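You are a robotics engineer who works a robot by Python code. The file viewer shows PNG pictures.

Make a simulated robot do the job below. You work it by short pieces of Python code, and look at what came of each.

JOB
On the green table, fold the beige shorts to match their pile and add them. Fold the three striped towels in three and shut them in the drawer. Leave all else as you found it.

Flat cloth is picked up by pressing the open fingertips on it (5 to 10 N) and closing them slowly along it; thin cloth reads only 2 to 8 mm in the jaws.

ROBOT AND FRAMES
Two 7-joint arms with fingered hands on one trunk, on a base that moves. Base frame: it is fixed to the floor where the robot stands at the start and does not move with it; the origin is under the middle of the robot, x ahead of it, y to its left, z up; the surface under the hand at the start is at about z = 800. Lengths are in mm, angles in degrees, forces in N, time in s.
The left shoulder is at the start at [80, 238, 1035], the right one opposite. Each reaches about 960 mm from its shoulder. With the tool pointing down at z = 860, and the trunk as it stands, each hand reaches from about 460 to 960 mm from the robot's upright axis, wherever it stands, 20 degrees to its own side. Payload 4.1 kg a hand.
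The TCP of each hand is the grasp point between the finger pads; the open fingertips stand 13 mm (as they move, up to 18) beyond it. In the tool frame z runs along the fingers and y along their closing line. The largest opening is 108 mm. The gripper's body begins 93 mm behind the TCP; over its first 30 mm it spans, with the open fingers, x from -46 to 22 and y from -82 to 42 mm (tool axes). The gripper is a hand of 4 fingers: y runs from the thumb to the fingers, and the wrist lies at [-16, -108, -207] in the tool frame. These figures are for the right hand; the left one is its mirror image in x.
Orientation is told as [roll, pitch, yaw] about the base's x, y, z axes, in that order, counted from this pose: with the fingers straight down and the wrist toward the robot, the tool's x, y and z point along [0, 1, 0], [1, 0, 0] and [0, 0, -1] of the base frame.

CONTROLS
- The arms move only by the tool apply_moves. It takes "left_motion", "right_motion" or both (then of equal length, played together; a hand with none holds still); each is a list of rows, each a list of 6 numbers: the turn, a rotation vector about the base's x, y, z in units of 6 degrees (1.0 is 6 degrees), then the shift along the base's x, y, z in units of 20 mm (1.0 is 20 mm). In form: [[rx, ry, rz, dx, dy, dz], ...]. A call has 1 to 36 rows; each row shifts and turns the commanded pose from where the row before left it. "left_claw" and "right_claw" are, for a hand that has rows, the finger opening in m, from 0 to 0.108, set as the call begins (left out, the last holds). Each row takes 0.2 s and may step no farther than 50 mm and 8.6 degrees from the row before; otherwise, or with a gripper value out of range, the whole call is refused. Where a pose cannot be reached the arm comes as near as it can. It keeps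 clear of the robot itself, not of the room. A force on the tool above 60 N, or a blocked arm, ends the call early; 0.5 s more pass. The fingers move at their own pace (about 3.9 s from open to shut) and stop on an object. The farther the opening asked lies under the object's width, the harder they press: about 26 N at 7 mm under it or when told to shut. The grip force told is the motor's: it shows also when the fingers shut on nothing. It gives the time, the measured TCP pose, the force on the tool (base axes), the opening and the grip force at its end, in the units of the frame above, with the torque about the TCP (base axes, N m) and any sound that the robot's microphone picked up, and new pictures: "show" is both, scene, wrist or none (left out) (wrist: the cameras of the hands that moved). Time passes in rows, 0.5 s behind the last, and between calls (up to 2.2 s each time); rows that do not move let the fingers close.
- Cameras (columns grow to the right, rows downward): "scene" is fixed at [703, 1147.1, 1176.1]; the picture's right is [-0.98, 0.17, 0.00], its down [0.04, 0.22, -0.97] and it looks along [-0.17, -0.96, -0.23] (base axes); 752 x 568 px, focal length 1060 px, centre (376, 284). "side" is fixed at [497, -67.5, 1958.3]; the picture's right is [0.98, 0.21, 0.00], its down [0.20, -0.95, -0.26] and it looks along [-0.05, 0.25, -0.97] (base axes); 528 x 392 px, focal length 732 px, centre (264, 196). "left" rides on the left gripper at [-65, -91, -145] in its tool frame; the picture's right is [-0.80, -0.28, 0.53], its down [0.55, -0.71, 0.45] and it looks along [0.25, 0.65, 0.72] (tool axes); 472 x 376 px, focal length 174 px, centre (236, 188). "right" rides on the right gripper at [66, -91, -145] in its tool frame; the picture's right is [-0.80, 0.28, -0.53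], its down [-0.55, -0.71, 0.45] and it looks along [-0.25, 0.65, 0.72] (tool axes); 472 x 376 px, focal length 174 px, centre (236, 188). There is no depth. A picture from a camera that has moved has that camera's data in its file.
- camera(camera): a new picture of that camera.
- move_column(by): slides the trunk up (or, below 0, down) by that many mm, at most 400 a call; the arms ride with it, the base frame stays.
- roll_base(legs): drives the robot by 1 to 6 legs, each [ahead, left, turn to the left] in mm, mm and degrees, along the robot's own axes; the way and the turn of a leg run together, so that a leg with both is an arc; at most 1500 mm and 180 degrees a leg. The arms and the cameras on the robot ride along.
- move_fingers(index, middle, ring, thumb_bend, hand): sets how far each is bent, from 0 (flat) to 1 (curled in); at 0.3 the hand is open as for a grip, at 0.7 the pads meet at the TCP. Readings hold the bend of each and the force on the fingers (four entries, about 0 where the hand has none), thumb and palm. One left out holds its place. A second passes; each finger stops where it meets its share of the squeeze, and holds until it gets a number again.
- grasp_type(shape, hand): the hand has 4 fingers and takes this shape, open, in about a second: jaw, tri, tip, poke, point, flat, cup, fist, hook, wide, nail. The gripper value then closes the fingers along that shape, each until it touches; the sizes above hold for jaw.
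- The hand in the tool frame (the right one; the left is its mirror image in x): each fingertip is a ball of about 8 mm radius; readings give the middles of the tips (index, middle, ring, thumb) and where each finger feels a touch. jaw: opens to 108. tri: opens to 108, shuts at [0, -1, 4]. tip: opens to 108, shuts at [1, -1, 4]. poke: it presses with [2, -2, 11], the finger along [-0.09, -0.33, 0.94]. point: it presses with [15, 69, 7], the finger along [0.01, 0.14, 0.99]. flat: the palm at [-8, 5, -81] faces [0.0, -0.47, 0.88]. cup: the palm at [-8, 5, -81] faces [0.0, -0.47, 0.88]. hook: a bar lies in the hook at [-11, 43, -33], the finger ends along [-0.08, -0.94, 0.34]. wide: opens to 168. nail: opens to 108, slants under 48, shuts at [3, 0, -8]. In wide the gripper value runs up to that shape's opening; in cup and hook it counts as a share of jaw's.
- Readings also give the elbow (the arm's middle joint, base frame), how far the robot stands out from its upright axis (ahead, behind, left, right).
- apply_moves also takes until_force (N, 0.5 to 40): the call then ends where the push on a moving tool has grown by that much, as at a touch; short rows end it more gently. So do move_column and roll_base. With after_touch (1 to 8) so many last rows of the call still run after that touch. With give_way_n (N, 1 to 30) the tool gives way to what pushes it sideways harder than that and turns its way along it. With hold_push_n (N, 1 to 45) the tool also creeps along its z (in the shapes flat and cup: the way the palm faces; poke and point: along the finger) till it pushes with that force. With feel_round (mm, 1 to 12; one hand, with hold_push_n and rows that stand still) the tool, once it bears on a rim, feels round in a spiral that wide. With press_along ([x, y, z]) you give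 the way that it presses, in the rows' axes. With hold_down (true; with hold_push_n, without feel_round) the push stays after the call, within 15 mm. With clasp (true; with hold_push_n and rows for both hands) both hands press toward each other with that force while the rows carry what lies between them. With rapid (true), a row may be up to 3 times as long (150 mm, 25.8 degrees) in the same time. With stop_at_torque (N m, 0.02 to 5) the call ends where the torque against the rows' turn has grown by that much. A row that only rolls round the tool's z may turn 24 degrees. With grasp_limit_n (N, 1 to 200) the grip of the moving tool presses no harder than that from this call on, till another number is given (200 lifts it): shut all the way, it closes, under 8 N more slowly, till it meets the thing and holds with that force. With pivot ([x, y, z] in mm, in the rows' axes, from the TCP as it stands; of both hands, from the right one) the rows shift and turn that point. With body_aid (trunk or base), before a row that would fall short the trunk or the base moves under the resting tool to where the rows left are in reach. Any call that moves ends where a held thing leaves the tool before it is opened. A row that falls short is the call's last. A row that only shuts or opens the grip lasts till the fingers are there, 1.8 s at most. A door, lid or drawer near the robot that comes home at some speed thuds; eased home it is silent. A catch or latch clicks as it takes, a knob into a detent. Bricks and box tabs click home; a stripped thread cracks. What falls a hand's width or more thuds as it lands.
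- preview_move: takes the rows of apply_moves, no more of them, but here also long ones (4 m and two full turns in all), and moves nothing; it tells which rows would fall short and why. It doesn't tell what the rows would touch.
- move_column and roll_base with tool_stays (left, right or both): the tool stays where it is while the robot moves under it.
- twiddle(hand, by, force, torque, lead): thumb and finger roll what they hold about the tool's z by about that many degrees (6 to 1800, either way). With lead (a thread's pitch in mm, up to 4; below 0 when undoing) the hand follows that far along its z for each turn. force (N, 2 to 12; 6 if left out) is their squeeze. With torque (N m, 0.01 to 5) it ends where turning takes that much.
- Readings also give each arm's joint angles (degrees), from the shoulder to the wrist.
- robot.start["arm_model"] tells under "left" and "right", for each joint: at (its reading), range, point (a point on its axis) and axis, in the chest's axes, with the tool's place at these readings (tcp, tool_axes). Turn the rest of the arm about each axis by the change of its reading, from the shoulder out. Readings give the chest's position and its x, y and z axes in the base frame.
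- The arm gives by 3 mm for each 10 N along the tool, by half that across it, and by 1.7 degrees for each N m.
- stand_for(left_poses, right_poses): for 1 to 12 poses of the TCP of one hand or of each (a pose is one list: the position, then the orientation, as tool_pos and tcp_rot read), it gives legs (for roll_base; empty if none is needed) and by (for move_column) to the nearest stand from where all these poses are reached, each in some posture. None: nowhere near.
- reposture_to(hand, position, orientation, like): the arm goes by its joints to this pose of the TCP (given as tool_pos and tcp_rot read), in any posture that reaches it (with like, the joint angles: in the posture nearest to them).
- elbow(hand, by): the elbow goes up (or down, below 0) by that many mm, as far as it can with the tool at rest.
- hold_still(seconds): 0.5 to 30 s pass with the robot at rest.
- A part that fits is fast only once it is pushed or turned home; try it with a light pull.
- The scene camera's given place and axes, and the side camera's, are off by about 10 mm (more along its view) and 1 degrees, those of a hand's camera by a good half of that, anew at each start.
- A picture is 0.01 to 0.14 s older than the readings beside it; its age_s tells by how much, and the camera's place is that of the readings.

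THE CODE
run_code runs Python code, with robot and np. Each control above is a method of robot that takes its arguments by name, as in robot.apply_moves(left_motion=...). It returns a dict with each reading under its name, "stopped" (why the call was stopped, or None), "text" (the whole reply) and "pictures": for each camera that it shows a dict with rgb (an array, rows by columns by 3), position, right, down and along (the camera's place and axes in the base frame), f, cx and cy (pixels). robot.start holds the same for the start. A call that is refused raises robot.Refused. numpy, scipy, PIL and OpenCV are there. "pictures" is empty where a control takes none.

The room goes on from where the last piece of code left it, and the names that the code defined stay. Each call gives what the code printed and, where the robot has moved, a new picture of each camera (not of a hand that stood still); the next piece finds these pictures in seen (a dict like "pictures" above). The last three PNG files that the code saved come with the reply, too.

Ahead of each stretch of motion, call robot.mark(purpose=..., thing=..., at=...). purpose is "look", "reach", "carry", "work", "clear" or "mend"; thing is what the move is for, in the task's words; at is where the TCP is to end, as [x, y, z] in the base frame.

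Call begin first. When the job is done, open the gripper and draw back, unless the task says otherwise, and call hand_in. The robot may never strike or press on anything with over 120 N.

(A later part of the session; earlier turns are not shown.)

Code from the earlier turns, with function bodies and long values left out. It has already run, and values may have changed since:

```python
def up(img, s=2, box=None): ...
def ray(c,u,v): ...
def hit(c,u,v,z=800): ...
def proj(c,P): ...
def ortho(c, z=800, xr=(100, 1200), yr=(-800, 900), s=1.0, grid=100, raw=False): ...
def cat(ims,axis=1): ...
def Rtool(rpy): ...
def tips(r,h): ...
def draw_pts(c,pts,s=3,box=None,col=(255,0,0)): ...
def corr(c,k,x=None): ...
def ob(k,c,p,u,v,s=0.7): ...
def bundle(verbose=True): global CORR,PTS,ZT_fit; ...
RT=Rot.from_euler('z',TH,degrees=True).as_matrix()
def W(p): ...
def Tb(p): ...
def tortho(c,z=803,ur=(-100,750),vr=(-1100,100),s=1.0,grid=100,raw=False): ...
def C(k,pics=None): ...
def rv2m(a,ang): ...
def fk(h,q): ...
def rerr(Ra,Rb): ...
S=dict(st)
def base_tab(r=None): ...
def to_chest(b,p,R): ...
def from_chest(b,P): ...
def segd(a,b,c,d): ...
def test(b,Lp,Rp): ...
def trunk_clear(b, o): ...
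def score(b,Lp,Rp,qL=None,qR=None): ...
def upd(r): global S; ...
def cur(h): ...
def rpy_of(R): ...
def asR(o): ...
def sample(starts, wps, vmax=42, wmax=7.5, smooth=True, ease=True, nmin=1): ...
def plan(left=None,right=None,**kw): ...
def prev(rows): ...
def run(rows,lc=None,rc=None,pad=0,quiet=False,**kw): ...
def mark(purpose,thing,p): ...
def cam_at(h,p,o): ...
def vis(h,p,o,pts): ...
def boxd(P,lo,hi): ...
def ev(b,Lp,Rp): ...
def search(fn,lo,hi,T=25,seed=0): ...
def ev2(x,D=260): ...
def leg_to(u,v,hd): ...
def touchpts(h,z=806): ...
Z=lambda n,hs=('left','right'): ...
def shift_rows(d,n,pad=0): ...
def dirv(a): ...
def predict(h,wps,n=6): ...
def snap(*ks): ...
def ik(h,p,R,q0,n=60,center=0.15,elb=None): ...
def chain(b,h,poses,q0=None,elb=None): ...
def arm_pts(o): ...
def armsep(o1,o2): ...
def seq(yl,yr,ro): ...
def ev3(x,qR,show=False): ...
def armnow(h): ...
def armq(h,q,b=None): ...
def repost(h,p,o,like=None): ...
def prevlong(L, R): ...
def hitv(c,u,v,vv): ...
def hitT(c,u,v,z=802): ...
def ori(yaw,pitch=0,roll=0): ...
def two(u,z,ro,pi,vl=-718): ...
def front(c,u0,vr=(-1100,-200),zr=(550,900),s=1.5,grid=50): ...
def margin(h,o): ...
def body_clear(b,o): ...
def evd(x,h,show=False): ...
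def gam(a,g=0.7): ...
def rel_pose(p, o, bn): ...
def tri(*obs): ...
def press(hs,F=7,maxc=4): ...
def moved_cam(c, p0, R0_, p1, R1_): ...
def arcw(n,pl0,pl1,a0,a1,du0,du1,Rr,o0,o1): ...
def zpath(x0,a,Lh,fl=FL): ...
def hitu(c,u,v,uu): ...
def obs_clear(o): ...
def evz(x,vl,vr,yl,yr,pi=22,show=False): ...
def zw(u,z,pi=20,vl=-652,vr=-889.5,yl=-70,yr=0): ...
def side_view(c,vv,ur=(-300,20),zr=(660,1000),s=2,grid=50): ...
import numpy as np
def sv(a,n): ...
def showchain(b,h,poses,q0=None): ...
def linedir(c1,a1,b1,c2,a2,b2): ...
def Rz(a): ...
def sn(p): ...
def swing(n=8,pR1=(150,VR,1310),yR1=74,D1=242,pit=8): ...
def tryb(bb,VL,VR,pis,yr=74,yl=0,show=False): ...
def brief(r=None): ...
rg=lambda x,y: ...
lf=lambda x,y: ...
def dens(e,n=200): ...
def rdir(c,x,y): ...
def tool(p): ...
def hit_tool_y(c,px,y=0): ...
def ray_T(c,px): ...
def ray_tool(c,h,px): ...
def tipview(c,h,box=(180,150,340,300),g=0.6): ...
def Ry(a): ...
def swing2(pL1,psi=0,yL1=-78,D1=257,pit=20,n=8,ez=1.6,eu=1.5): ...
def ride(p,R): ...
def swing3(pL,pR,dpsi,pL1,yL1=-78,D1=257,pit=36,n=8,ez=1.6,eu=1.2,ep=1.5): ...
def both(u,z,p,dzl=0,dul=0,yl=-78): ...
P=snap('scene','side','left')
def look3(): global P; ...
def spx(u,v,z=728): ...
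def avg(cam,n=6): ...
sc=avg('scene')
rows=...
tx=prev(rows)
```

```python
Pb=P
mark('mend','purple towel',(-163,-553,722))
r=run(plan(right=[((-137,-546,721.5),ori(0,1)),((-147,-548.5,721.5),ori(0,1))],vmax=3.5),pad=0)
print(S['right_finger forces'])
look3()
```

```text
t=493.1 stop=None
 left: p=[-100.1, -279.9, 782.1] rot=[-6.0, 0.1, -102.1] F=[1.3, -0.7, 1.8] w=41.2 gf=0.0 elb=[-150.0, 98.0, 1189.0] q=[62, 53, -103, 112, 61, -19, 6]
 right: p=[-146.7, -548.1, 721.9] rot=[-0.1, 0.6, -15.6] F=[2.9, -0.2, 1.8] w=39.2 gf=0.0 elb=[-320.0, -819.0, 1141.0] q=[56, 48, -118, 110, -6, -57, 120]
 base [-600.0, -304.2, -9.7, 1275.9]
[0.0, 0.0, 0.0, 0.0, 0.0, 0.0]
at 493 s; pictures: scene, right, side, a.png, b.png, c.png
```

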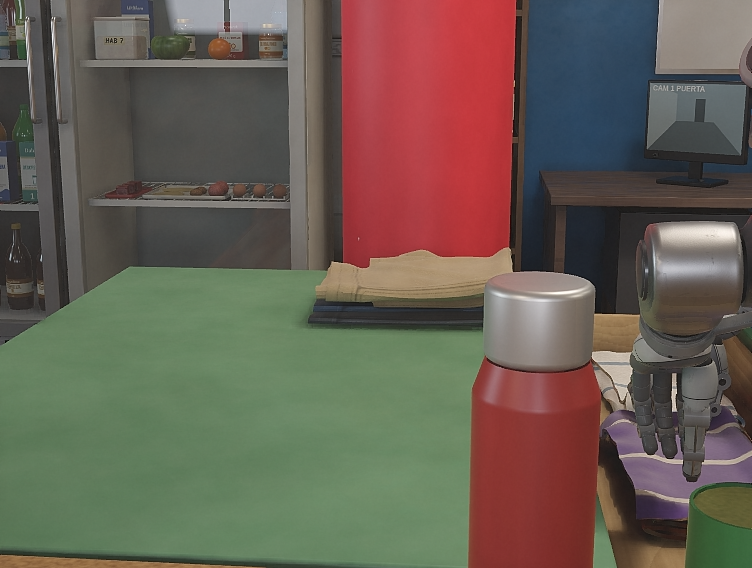

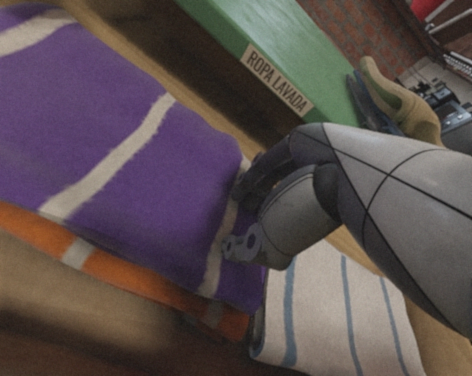

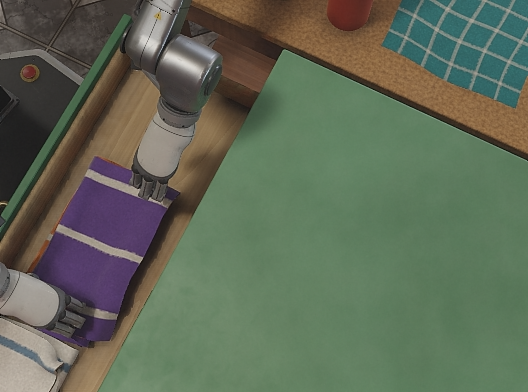

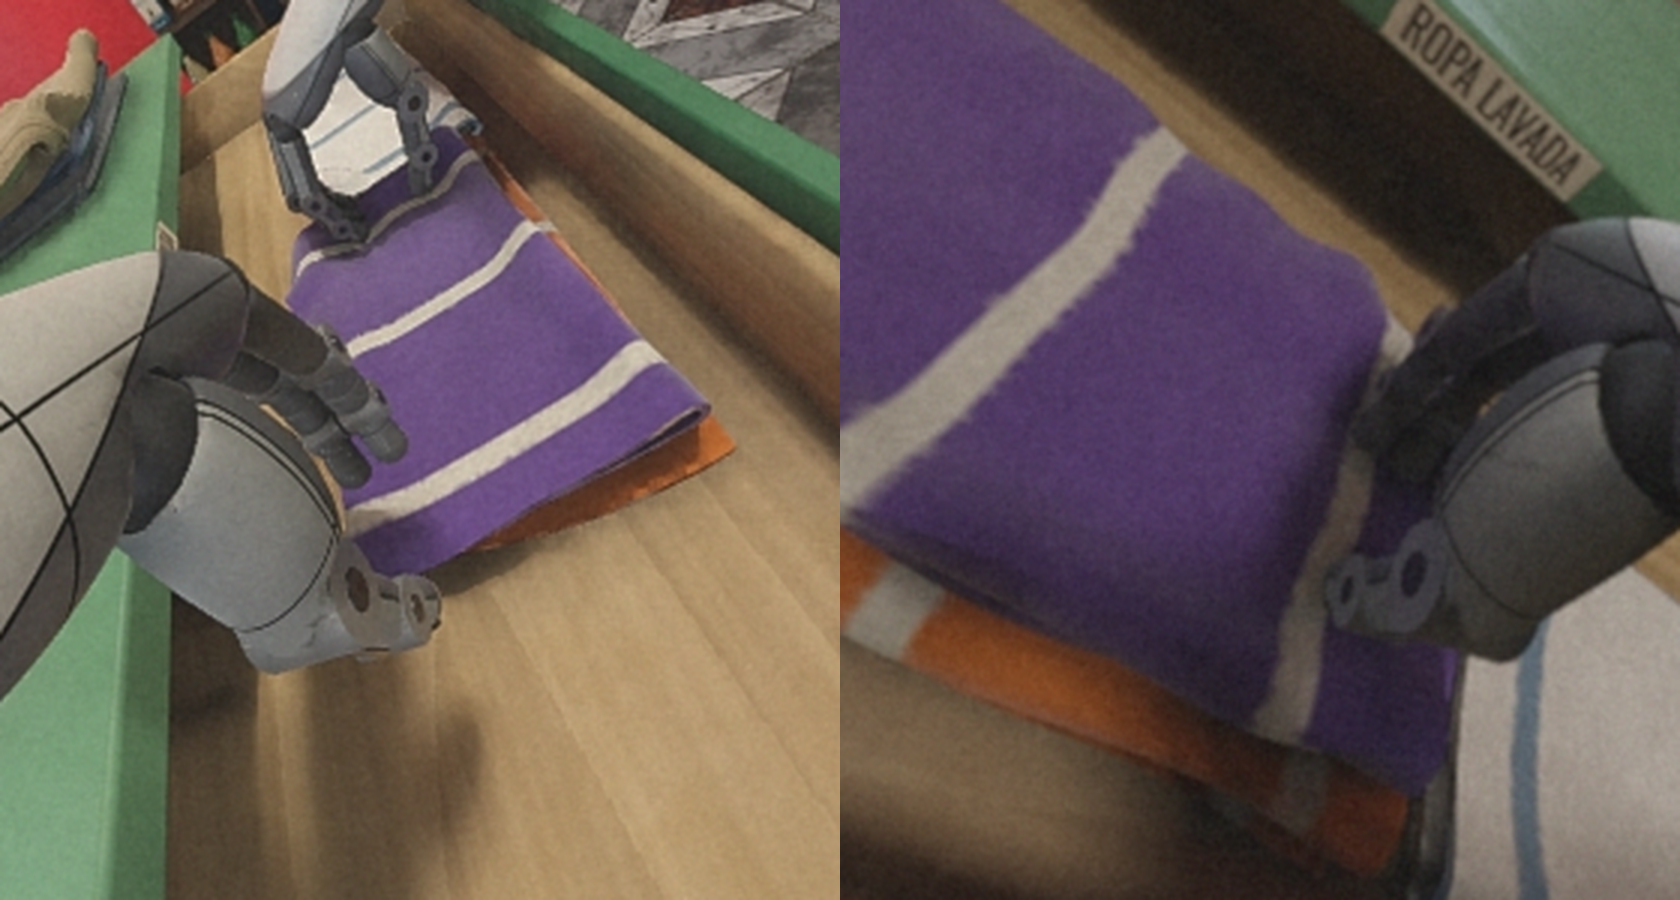

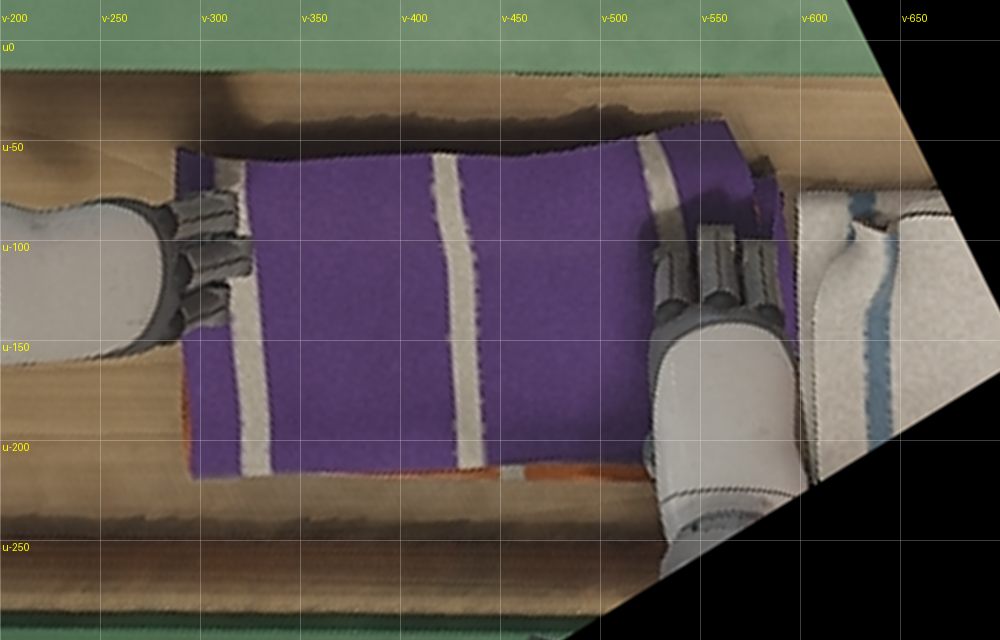

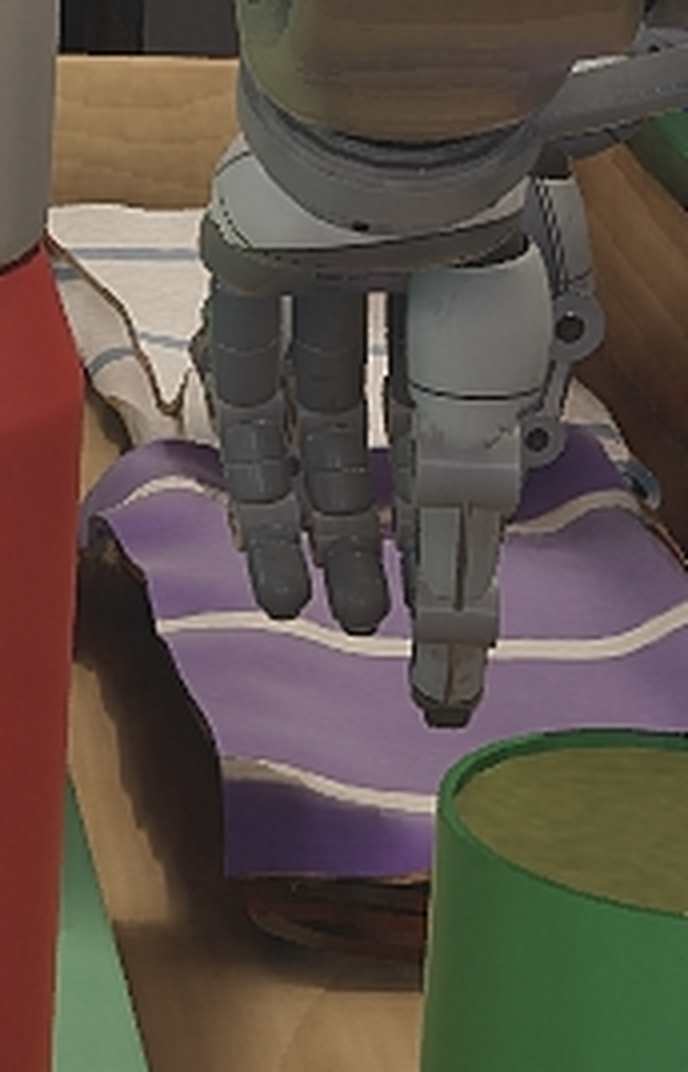

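```python
mark('mend','purple towel',(-168,-555,752))
r=run(plan(right=[((-148,-549,726.5),None),((-165,-554,732.5),None),((-168,-555,752),None)],vmax=4.5),pad=0)
print(S['right_finger forces'])
look3()
```

```text
t=496.2 stop=None
 left: p=[-100.2, -280.1, 782.1] rot=[-6.0, 0.1, -102.1] F=[1.3, -0.5, 1.7] w=41.2 gf=0.0 elb=[-150.0, 98.0, 1189.0] q=[62, 53, -103, 112, 61, -19, 6]
 right: p=[-168.6, -555.6, 751.1] rot=[-0.1, 0.7, -15.6] F=[-0.8, 0.1, -1.4] w=37.8 gf=0.1 elb=[-330.0, -837.0, 1160.0] q=[57, 52, -118, 117, -7, -60, 119]
 base [-600.0, -304.2, -9.7, 1275.8]
[0.0, 0.0, 0.0, 0.0, 0.0, 0.0]
at 496 s; pictures: scene, right, side, a.png, b.png, c.png
```

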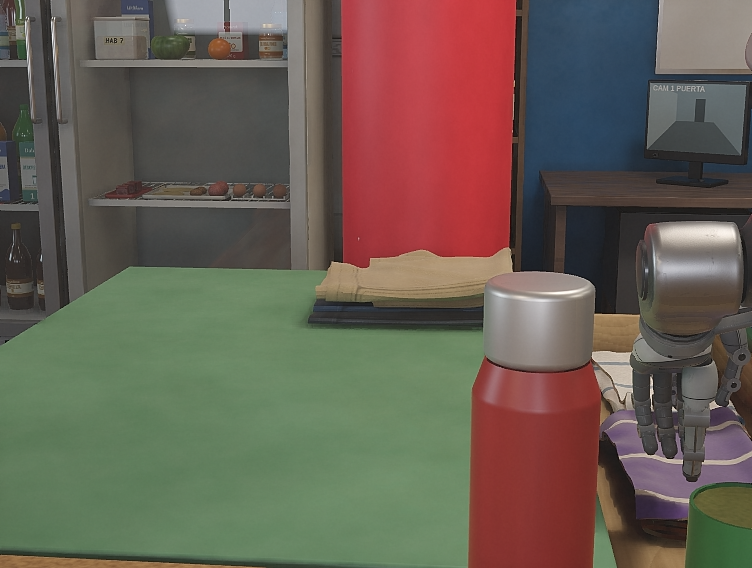

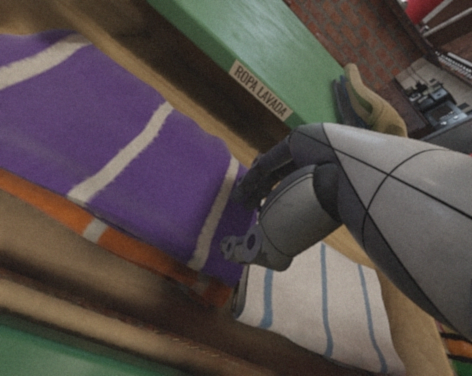

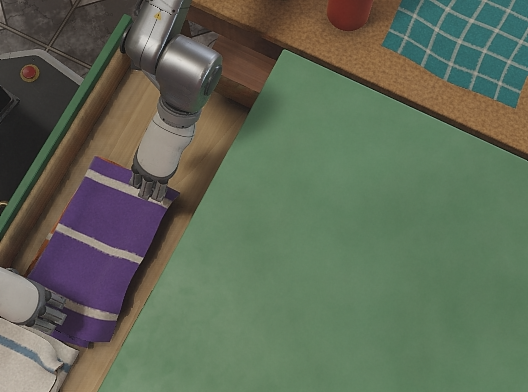

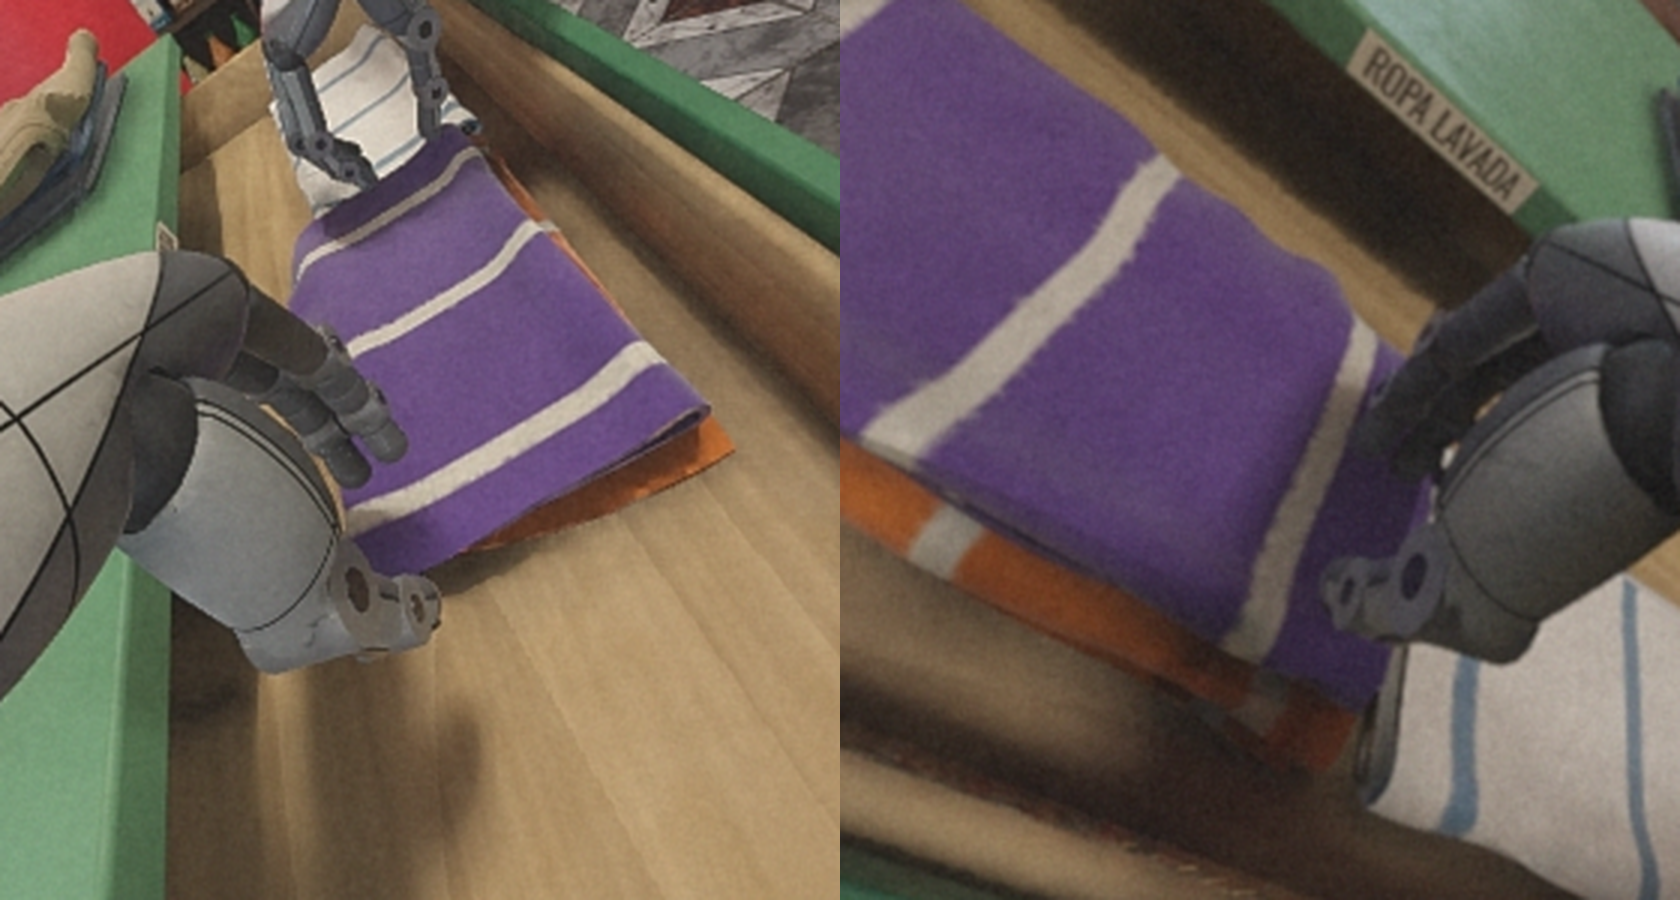

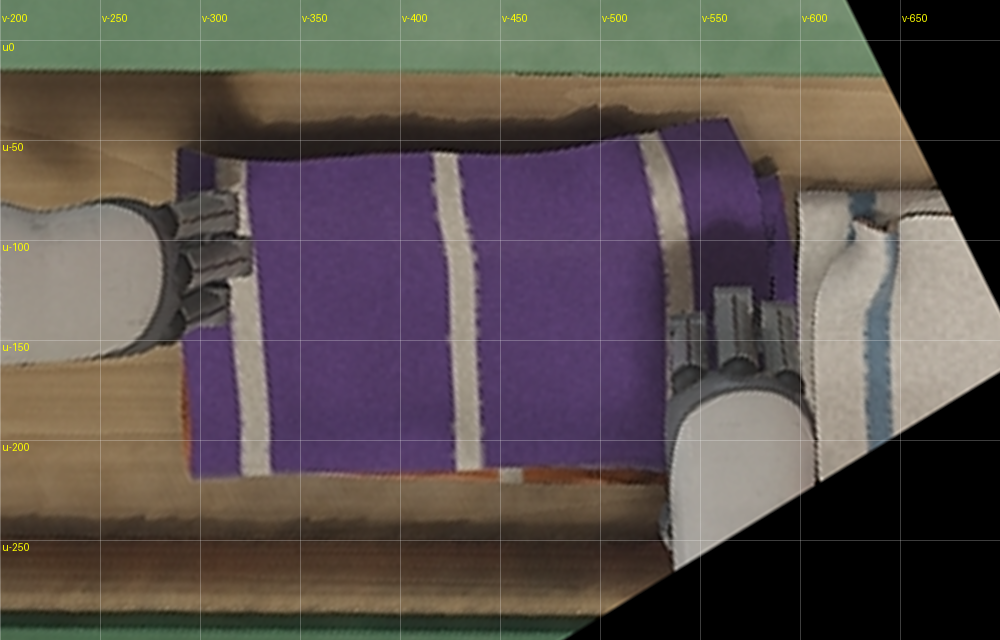

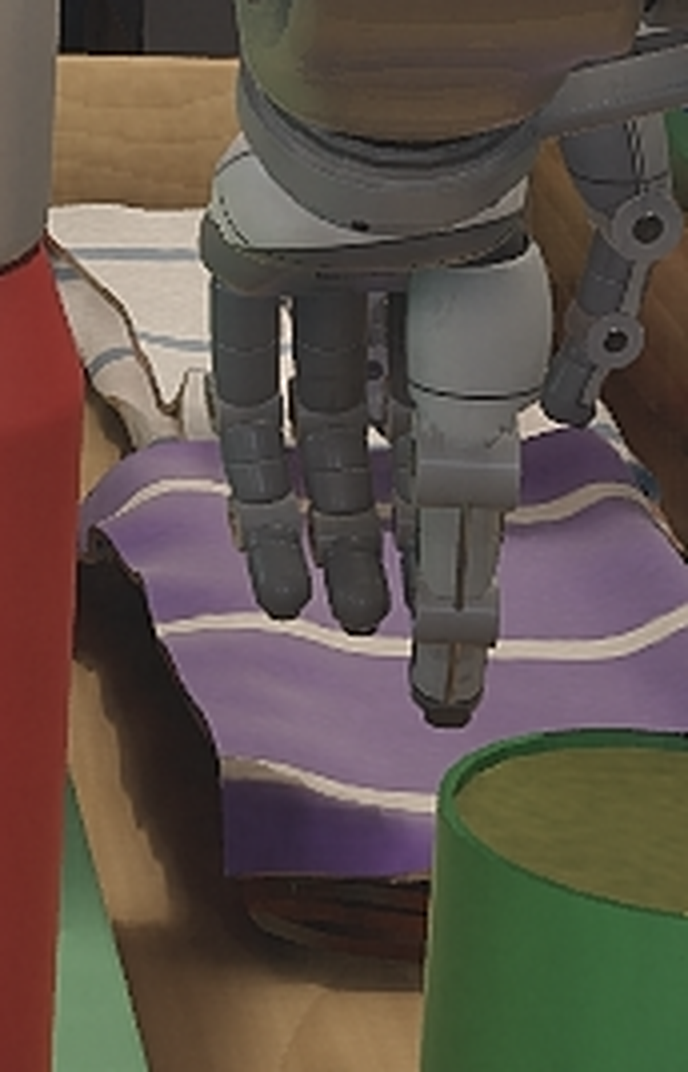

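```python
cr=avg('right',3)
Rw=[((-215,-545,825),ori(0,-8)),((-320,-525,830),ori(0,-35)),((-368,-508,765),ori(0,-62)),((-362,-503,714),ori(0,-80)),((-326,-503,708),ori(0,-80)),((-150,-503,708),ori(0,-80)),((12,-503,709),ori(0,-80)),((-70,-510,718),ori(0,-75))]
o=predict('right',Rw)
print(prevlong(None,Rw))
```

```text
right (-215, -545, 825) err 0 elbow [-402. -871. 1135.] wrist [-351. -561. 1015.] obs 406 q [  44.   59. -107.  132.  -19.  -74.  109.]
right (-320, -525, 830) err 0 elbow [-546. -856. 1043.] wrist [-527. -541.  937.] obs 396 q [  14.   56. -103.  123.  -70.  -83.  113.]
right (-368, -508, 765) err 0 elbow [-614. -784.  973.] wrist [-602. -524.  767.] obs 349 q [  -0.   43.  -93.   88. -103.  -92.  134.]
right (-362, -503, 714) err 0 elbow [-610. -697.  923.] wrist [-585. -519.  643.] obs 353 q [  -3.   28.  -84.   56. -116. -106.  152.]
right (-326, -503, 708) err 0 elbow [-595. -690.  919.] wrist [-549. -519.  637.] obs 367 q [  -1.   26.  -80.   54. -117. -103.  155.]
right (-150, -503, 708) err 0 elbow [-488. -658.  916.] wrist [-373. -519.  637.] obs 396 q [  13.   19.  -76.   41. -110.  -92.  161.]
right (12, -503, 709) err 102 elbow [-353. -520.  958.] wrist [-191. -458.  674.] obs 402 q [  32.   -3.  -59.    4. -120.  -90.  170.]
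right (-70, -510, 718) err 0 elbow [-459. -661.  925.] wrist [-298. -526.  667.] obs 397 q [  17.   19.  -67.   43. -113.  -79.  162.]
right hand would fall short: row 7 (row 7: the arm is stretched; short by 7.0 mm and 0.0 degrees; another posture of the arm reaches the last pose; with body_aid the robot looks for a place from which the rows are in reach)
at 496 s; pictures: scene, side
```

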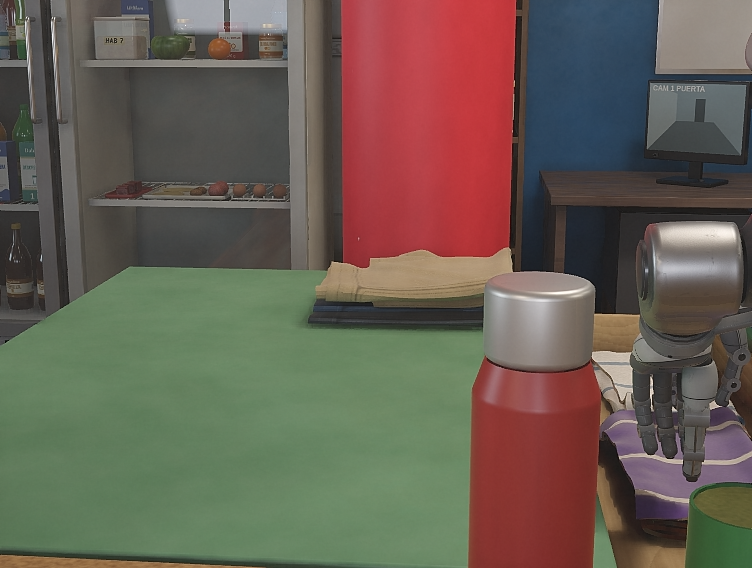

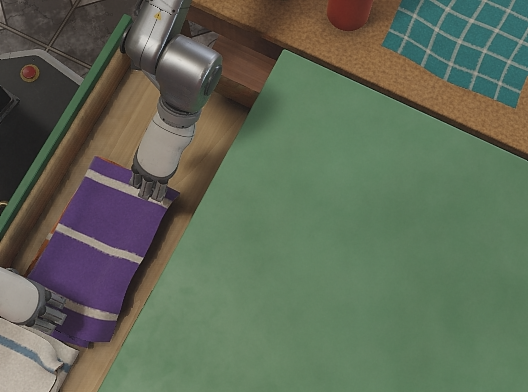

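```python
Rw=[((-215,-545,825),ori(0,-8)),((-320,-525,830),ori(0,-35)),((-362,-508,770),ori(0,-58)),((-358,-503,720),ori(0,-72)),((-329,-503,709),ori(0,-72)),((-150,-503,709),ori(0,-76)),((-70,-503,709),ori(0,-79)),((12,-503,709),ori(0,-79)),((-70,-510,718),ori(0,-75))]
for zc in (1240,1215):
    bb=np.r_[base_tab()[:3],zc]; print(bb); showchain(bb,'right',Rw)
predict('left',[((-130,-230,960),ori(-70,0))])
print(S['text'][-700:])
```

```text
[-600.  -304.2   -9.7 1240. ]
right [-215 -545  825] err 0.0 elb [-469. -874. 1055.] wr [-351. -561. 1015.] obs 401 q [ 28.  59. -85. 138. -14. -76.  90.]
right [-320 -525  830] err 0.0 elb [-674. -832. 1000.] wr [-527. -541.  938.] obs 288 q [-11.  55. -73. 129. -73. -63. 100.]
right [-362 -508  770] err 0.0 elb [-673. -796.  962.] wr [-595. -524.  788.] obs 289 q [ -10.   47.  -78.  101. -107.  -77.  130.]
right [-358 -503  720] err 0.0 elb [-640. -747.  917.] wr [-588. -519.  681.] obs 323 q [  -6.   37.  -80.   77. -116.  -92.  143.]
right [-329 -503  709] err 0.0 elb [-620. -741.  910.] wr [-559. -519.  670.] obs 343 q [  -3.   35.  -80.   74. -114.  -91.  144.]
right [-150 -503  709] err 0.0 elb [-498. -710.  898.] wr [-377. -519.  654.] obs 395 q [  13.   27.  -78.   60. -106.  -86.  151.]
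right [ -70 -503  709] err 0.0 elb [-437. -672.  900.] wr [-294. -519.  642.] obs 398 q [  21.   21.  -78.   46. -103.  -86.  159.]
right [  12 -503  709] err 0.0 elb [-379. -618.  911.] wr [-212. -519.  642.] obs 401 q [ 29.  12. -80.  26. -99. -83. 169.]
right [ -70 -510  718] err 0.0 elb [-445. -700.  908.] wr [-298. -526.  667.] obs 398 q [  21.   25.  -78.   55. -101.  -81.  154.]
[-600.  -304.2   -9.7 1215. ]
right [-215 -545  825] err 0.0 elb [-458. -879. 1045.] wr [-351. -561. 1015.] obs 402 q [ 31.  61. -86. 142. -12. -78.  91.]
right [-320 -525  830] err 0.0 elb [-673. -837.  979.] wr [-527. -541.  938.] obs 290 q [-10.  56. -73. 134. -72. -64.  96.]
right [-362 -508  770] err 0.0 elb [-679. -804.  946.] wr [-595. -524.  788.] obs 284 q [ -11.   49.  -78.  106. -107.  -76.  127.]
right [-358 -503  720] err 0.0 elb [-645. -761.  902.] wr [-588. -519.  681.] obs 318 q [  -6.   40.  -80.   84. -116.  -91.  140.]
right [-329 -503  709] err 0.0 elb [-625. -755.  895.] wr [-559. -519.  670.] obs 337 q [  -4.   38.  -80.   81. -114.  -90.  141.]
right [-150 -503  709] err 0.0 elb [-504. -727.  880.] wr [-377. -519.  654.] obs 395 q [  13.   30.  -77.   67. -106.  -84.  147.]
right [ -70 -503  709] err 0.0 elb [-443. -695.  882.] wr [-294. -519.  642.] obs 398 q [  21.   24.  -77.   54. -103.  -84.  154.]
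right [  12 -503  709] err 0.0 elb [-385. -653.  892.] wr [-212. -519.  642.] obs 401 q [ 29.  17. -78.  38. -99. -81. 162.]
right [ -70 -510  718] err 0.0 elb [-451. -719.  890.] wr [-298. -526.  667.] obs 398 q [  20.   28.  -77.   62. -100.  -79.  150.]
left (-130, -230, 960) err 0 elbow [-221.  202. 1249.] wrist [-152. -123. 1167.] obs 267 q [ 56.  73. -83. 141.  42. -41.  35.]
.09]
right_grip_width: 37.8
right_finger_force: 0.1
right_shape: jaw
right_bend: [0.56, 0.56, 0.56, 0.55]
right_finger forces: [0.0, 0.0, 0.0, 0.0, 0.0, 0.0]
right_fingertips: [[8.3, 26.7, 5.1], [-10.9, 26.1, 4.7], [-27.4, 28.0, 0.1], [-2.0, -26.3, 3.7]]
right_joint angles: [57.1, 52.0, -118.5, 116.9, -7.1, -60.5, 118.8]
right_elbow: [-118.0, -236.0, 1160.0]
right joints allow a turn about the tool's z of: [90.0, -350.0]
trunk travel left (down, up): [-783.0, 157.0]
robot x, y, heading: [-238.4, 349.0, -24.9]
stands out: [550.0, 290.0, 550.0, 560.0]
chest position: [-234.8, 348.1, 1275.8]
chest axes: [[0.906, -0.4233, -0.0038], [0.4233, 0.906, 0.0001], [0.0034, -0.0017, 1.0]]
stops so far: 1
at 496 s; pictures: none, as the robot has not moved
```

```python
Rw=[((-185,-552,815),ori(0,-3)),((-250,-538,850),ori(0,-17)),((-335,-520,842),ori(0,-45)),((-360,-503,769),ori(0,-72))]
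Lw=[((-100,-265,850),ori(-85,4)),((-97,-245,915),ori(-81,2)),((-92,-225,965),ori(-77,0)),((-88,-210,990),ori(-74,0))]
rows=plan(left=Lw,right=Rw,vmax=36,wmax=7); tx=prev(rows); print(len(rows['right']),tx[:500])
if 'short' not in tx:
    mark('reach','drawer handle',(-329,-503,709))
    r=run(rows,rc=36,lc=60,pad=1)
P=snap('scene','side','left','right')
sv(up(P['right']['rgb'],2),'a.png'); sv(np.array(tortho(P['side'],720,(-300,20),(-700,-200),2,50)),'b.png'); sv(up(P['scene']['rgb'],4,(580,300,752,568)),'c.png')
```

```text
14 every row is in reach
left fingertips at the last pose, as now bent (base frame): [[272.0, 276.0, 986.0], [290.0, 278.0, 985.0], [309.0, 277.0, 990.0], [282.0, 334.0, 987.0]]
right fingertips at the last pose, as now bent (base frame): [[-44.0, 99.0, 792.0], [-50.0, 82.0, 793.0], [-57.0, 65.0, 796.0], [-64.0, 94.0, 742.0]]
t=500.3 stop=None
 left: p=[-88.3, -210.2, 990.3] rot=[-0.1, 0.1, -89.4] F=[-0.3, -1.6, -0.2] w=57.6 gf=0.0 elb=[-217.0, 198.0, 1322.0] q=[72, 78, -93, 137, 60, -31, 22]
 right: p=[-358.9, -503.1, 768.9] rot=[-1.4, -71.9, -13.9] F=[0.5, 0.6, -0.3] w=36.2 gf=0.0 elb=[-586.0, -763.0, 956.0] q=[4, 38, -97, 80, -106, -102, 137]
 base [-600.1, -304.2, -9.7, 1275.9]
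at 500 s; pictures: scene, right, left, side, a.png, b.png, c.png
```

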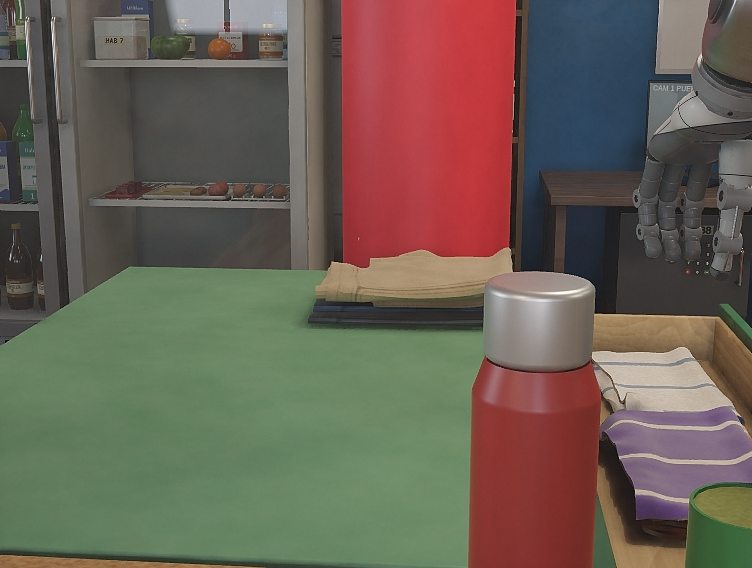

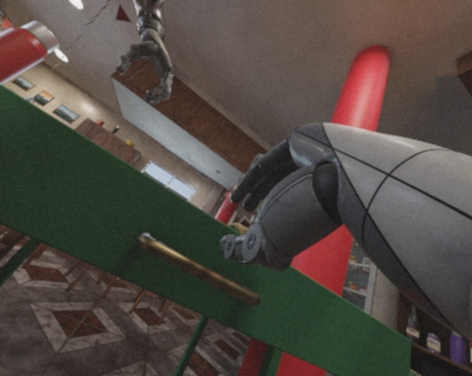

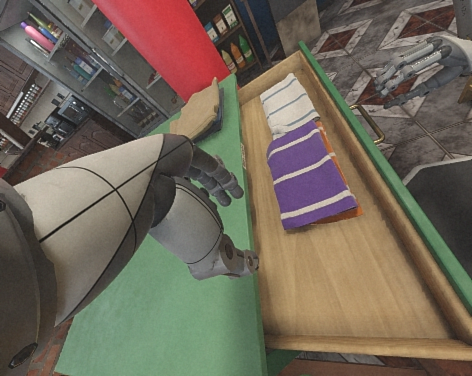

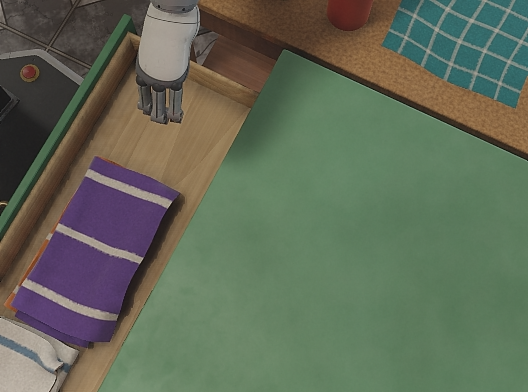

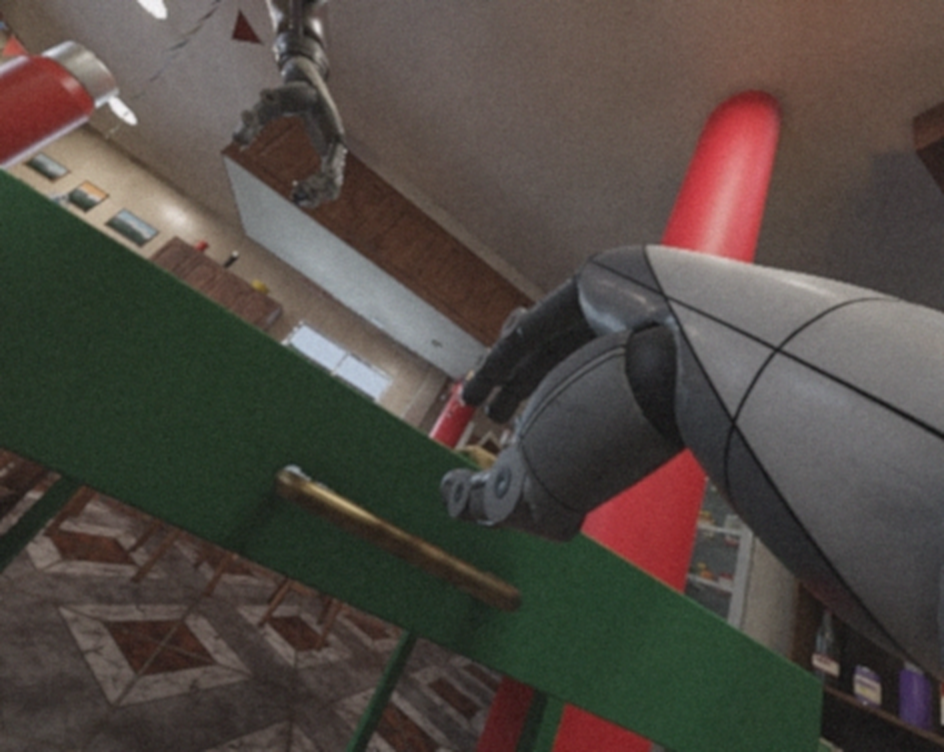

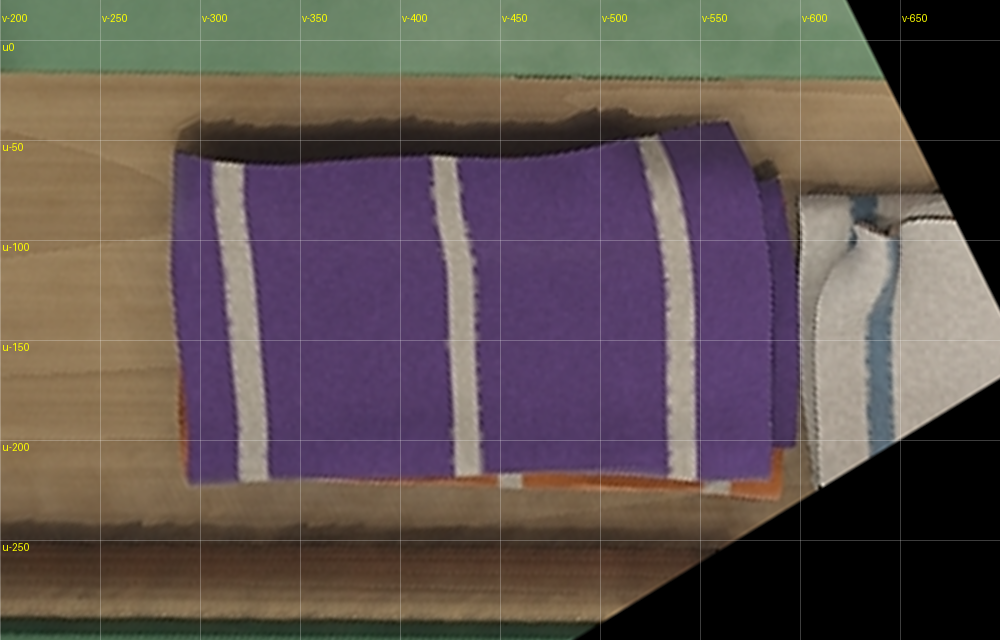

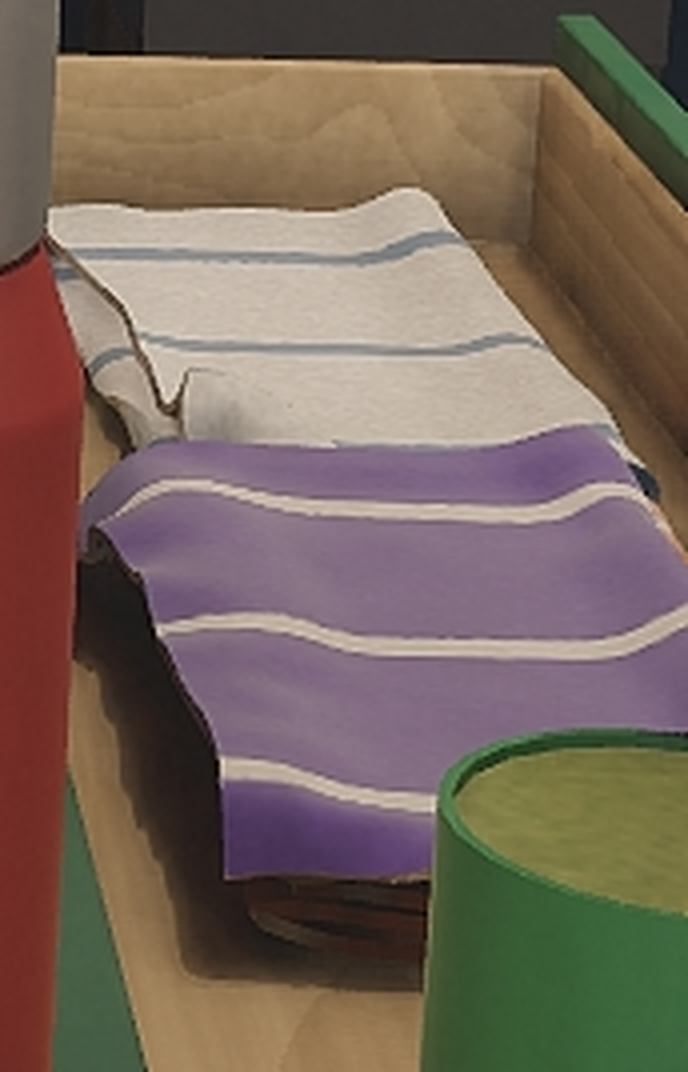

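```python
sv(up(P['left']['rgb'],8,(330,80,410,160)),'a.png')
print(tri((P['right'],145,241.5),(P['left'],381.5,139)),tri((P['right'],256,298.5),(P['left'],357.5,106)))
def hitu(c,x,y,uu):
    d=RT.T@ray(c,x,y); p=Tb(c['position']); return p+d*(uu-p[0])/d[0]
print([hitu(P['right'],*px,-332).round() for px in[(145,241.5),(200,271),(256,298.5)]])
print([hitT(P['left'],*px,710).round() for px in[(381.5,139),(357.5,106)]])
```

```text
(array([-327.2, -442.5,  709.7]), [0.5, 0.5]) (array([-329.3, -575.4,  710.4]), [0.0, 0.0])
[array([-332., -442.,  710.]), array([-332., -502.,  709.]), array([-332., -573.,  711.])]
[array([-327., -443.,  710.]), array([-329., -576.,  710.])]
at 500 s; pictures: a.png
```

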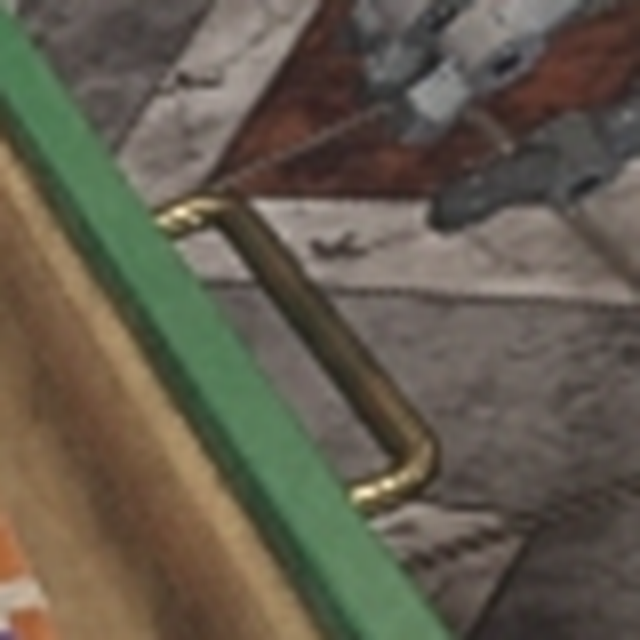

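```python
mark('reach','drawer handle',(-327,-503,710))
r=upd(robot.move_column(by=-57))
rows=plan(right=[((-327,-503,710),ori(0,-78))],vmax=12,wmax=3); tx=prev(rows); print(tx[:300])
if 'short' not in tx:
    r=run(rows,quiet=True); r=run(Z(7,('right',)),rc=0)
print(S['right_fingertips'],S['right_finger forces'])
P=snap('left','right'); sv(np.hstack([up(P['right']['rgb'],3,(110,100,340,330)),up(P['left']['rgb'],5,(320,30,458,168))]),'a.png')
print(prevlong(None,[((-150,-503,710),ori(0,-78)),((20,-503,710),ori(0,-78))]))
```

```text
every row is in reach
right fingertips at the last pose, as now bent (base frame): [[-15.0, 91.0, 733.0], [-21.0, 74.0, 733.0], [-29.0, 57.0, 735.0], [-29.0, 85.0, 684.0]]
t=506.1 stop=None
 left: p=[-87.5, -209.8, 932.7] rot=[-0.2, 0.1, -89.4] F=[-0.6, 0.0, 2.5] w=57.6 gf=0.0 elb=[-217.0, 199.0, 1266.0] q=[73, 78, -94, 137, 60, -31, 22]
 right: p=[-321.7, -503.3, 707.4] rot=[-0.3, -77.8, -15.1] F=[11.0, -2.4, -0.5] w=0.0 gf=26.2 elb=[-576.0, -745.0, 888.0] q=[4, 35, -90, 73, -109, -102, 142]
 base [-600.1, -304.2, -9.7, 1218.7]
[[9.3, 4.8, 4.2], [-8.9, 3.3, 3.5], [-27.2, 8.1, -0.2], [0.6, -6.9, 2.0]] [13.8, 4.5, 3.3, 0.0, 21.2, 0.0]
every row is in reach
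at 506 s; pictures: scene, right, left, side, a.png
```

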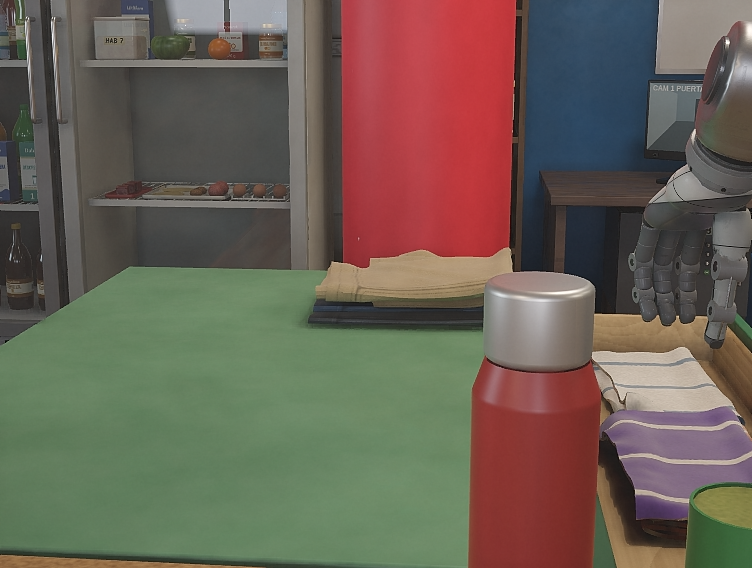

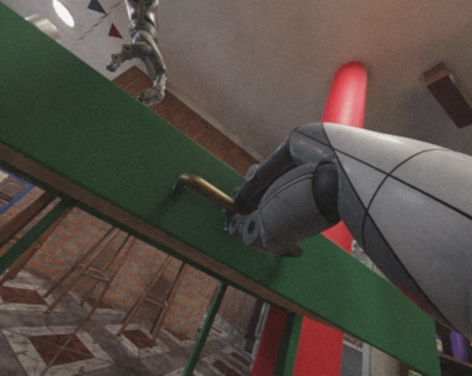

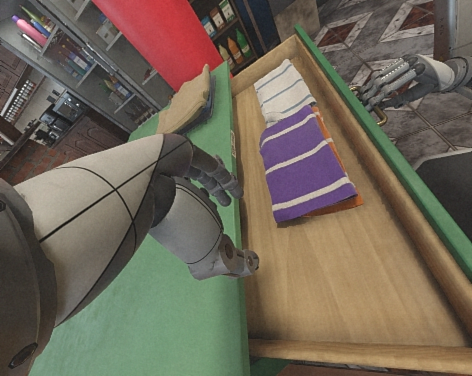

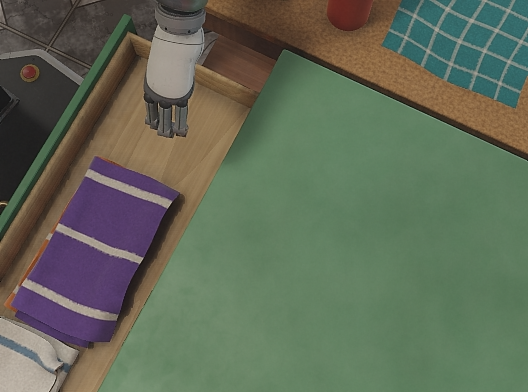

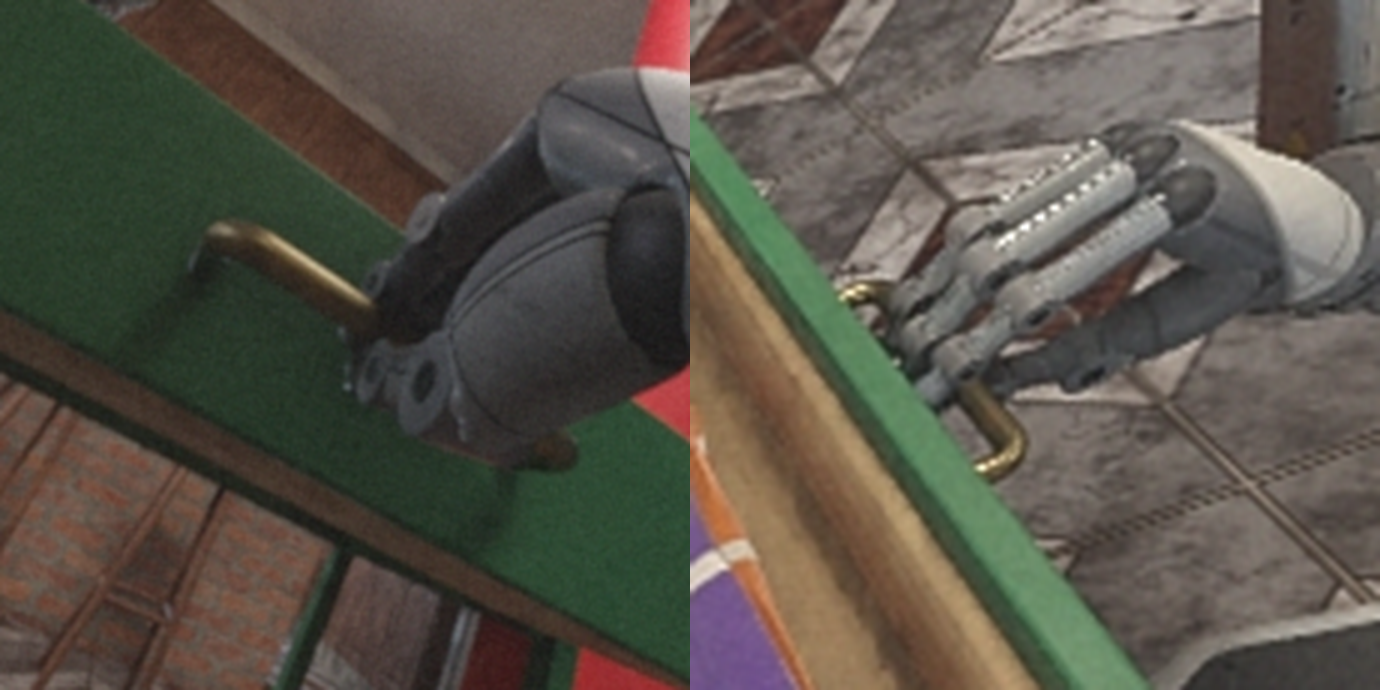

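```python
pT=np.array([-215.1,-568.3,872.0]); Rt=ori(0,26.9)
for px in [(678,246.7),(690.8,285.8),(696.7,294.2),(718.3,305.8)]:
    q_=Rt.T@(hitv(sc,*px,-578)-pT); print(q_.round(),[ (np.array([33,-503,708])+ori(0,p)@q_).round()[[0,2]].tolist() for p in(-78,-83)])
tx=prevlong(None,[((-150,-503,708.5),ori(0,-80)),((-30,-503,709),ori(0,-82)),((42,-503,709),ori(0,-82))]); print(tx)
if 'short' not in tx:
    mark('work','drawer',(30,-503,709))
    rows=plan(right=[((-150,-503,708.5),ori(0,-80)),((-30,-503,709),ori(0,-82))],vmax=20)
    r=run(rows)
    print(S['right_fingertips'],S['right_finger forces'])
```

```text
[-10.  43. -90.] [[-46.0, 769.0], [-51.0, 762.0]]
[-10.  49. -40.] [[4.0, 764.0], [-0.0, 761.0]]
[-10.  46. -27.] [[16.0, 759.0], [12.0, 757.0]]
[-10.  29.  -3.] [[36.0, 737.0], [34.0, 737.0]]
every row is in reach
t=509.6 stop=None
 left: p=[-88.5, -209.4, 933.2] rot=[-0.1, 0.0, -89.4] F=[0.8, 0.2, 1.8] w=57.6 gf=0.1 elb=[-217.0, 198.0, 1266.0] q=[73, 78, -94, 137, 60, -31, 22]
 right: p=[-42.3, -501.3, 709.0] rot=[0.4, -81.9, -15.1] F=[-17.4, 5.6, -0.2] w=0.0 gf=26.0 elb=[-414.0, -669.0, 887.0] q=[25, 20, -80, 44, -101, -87, 159]
 base [-600.1, -304.2, -9.7, 1218.7]
[[7.8, 0.6, 2.4], [-10.7, -2.0, 1.1], [-26.7, 2.7, -2.2], [0.6, -6.9, 2.0]] [0.0, 0.0, 0.1, 0.0, 0.3, 0.1]
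at 510 s; pictures: scene, right, side
```

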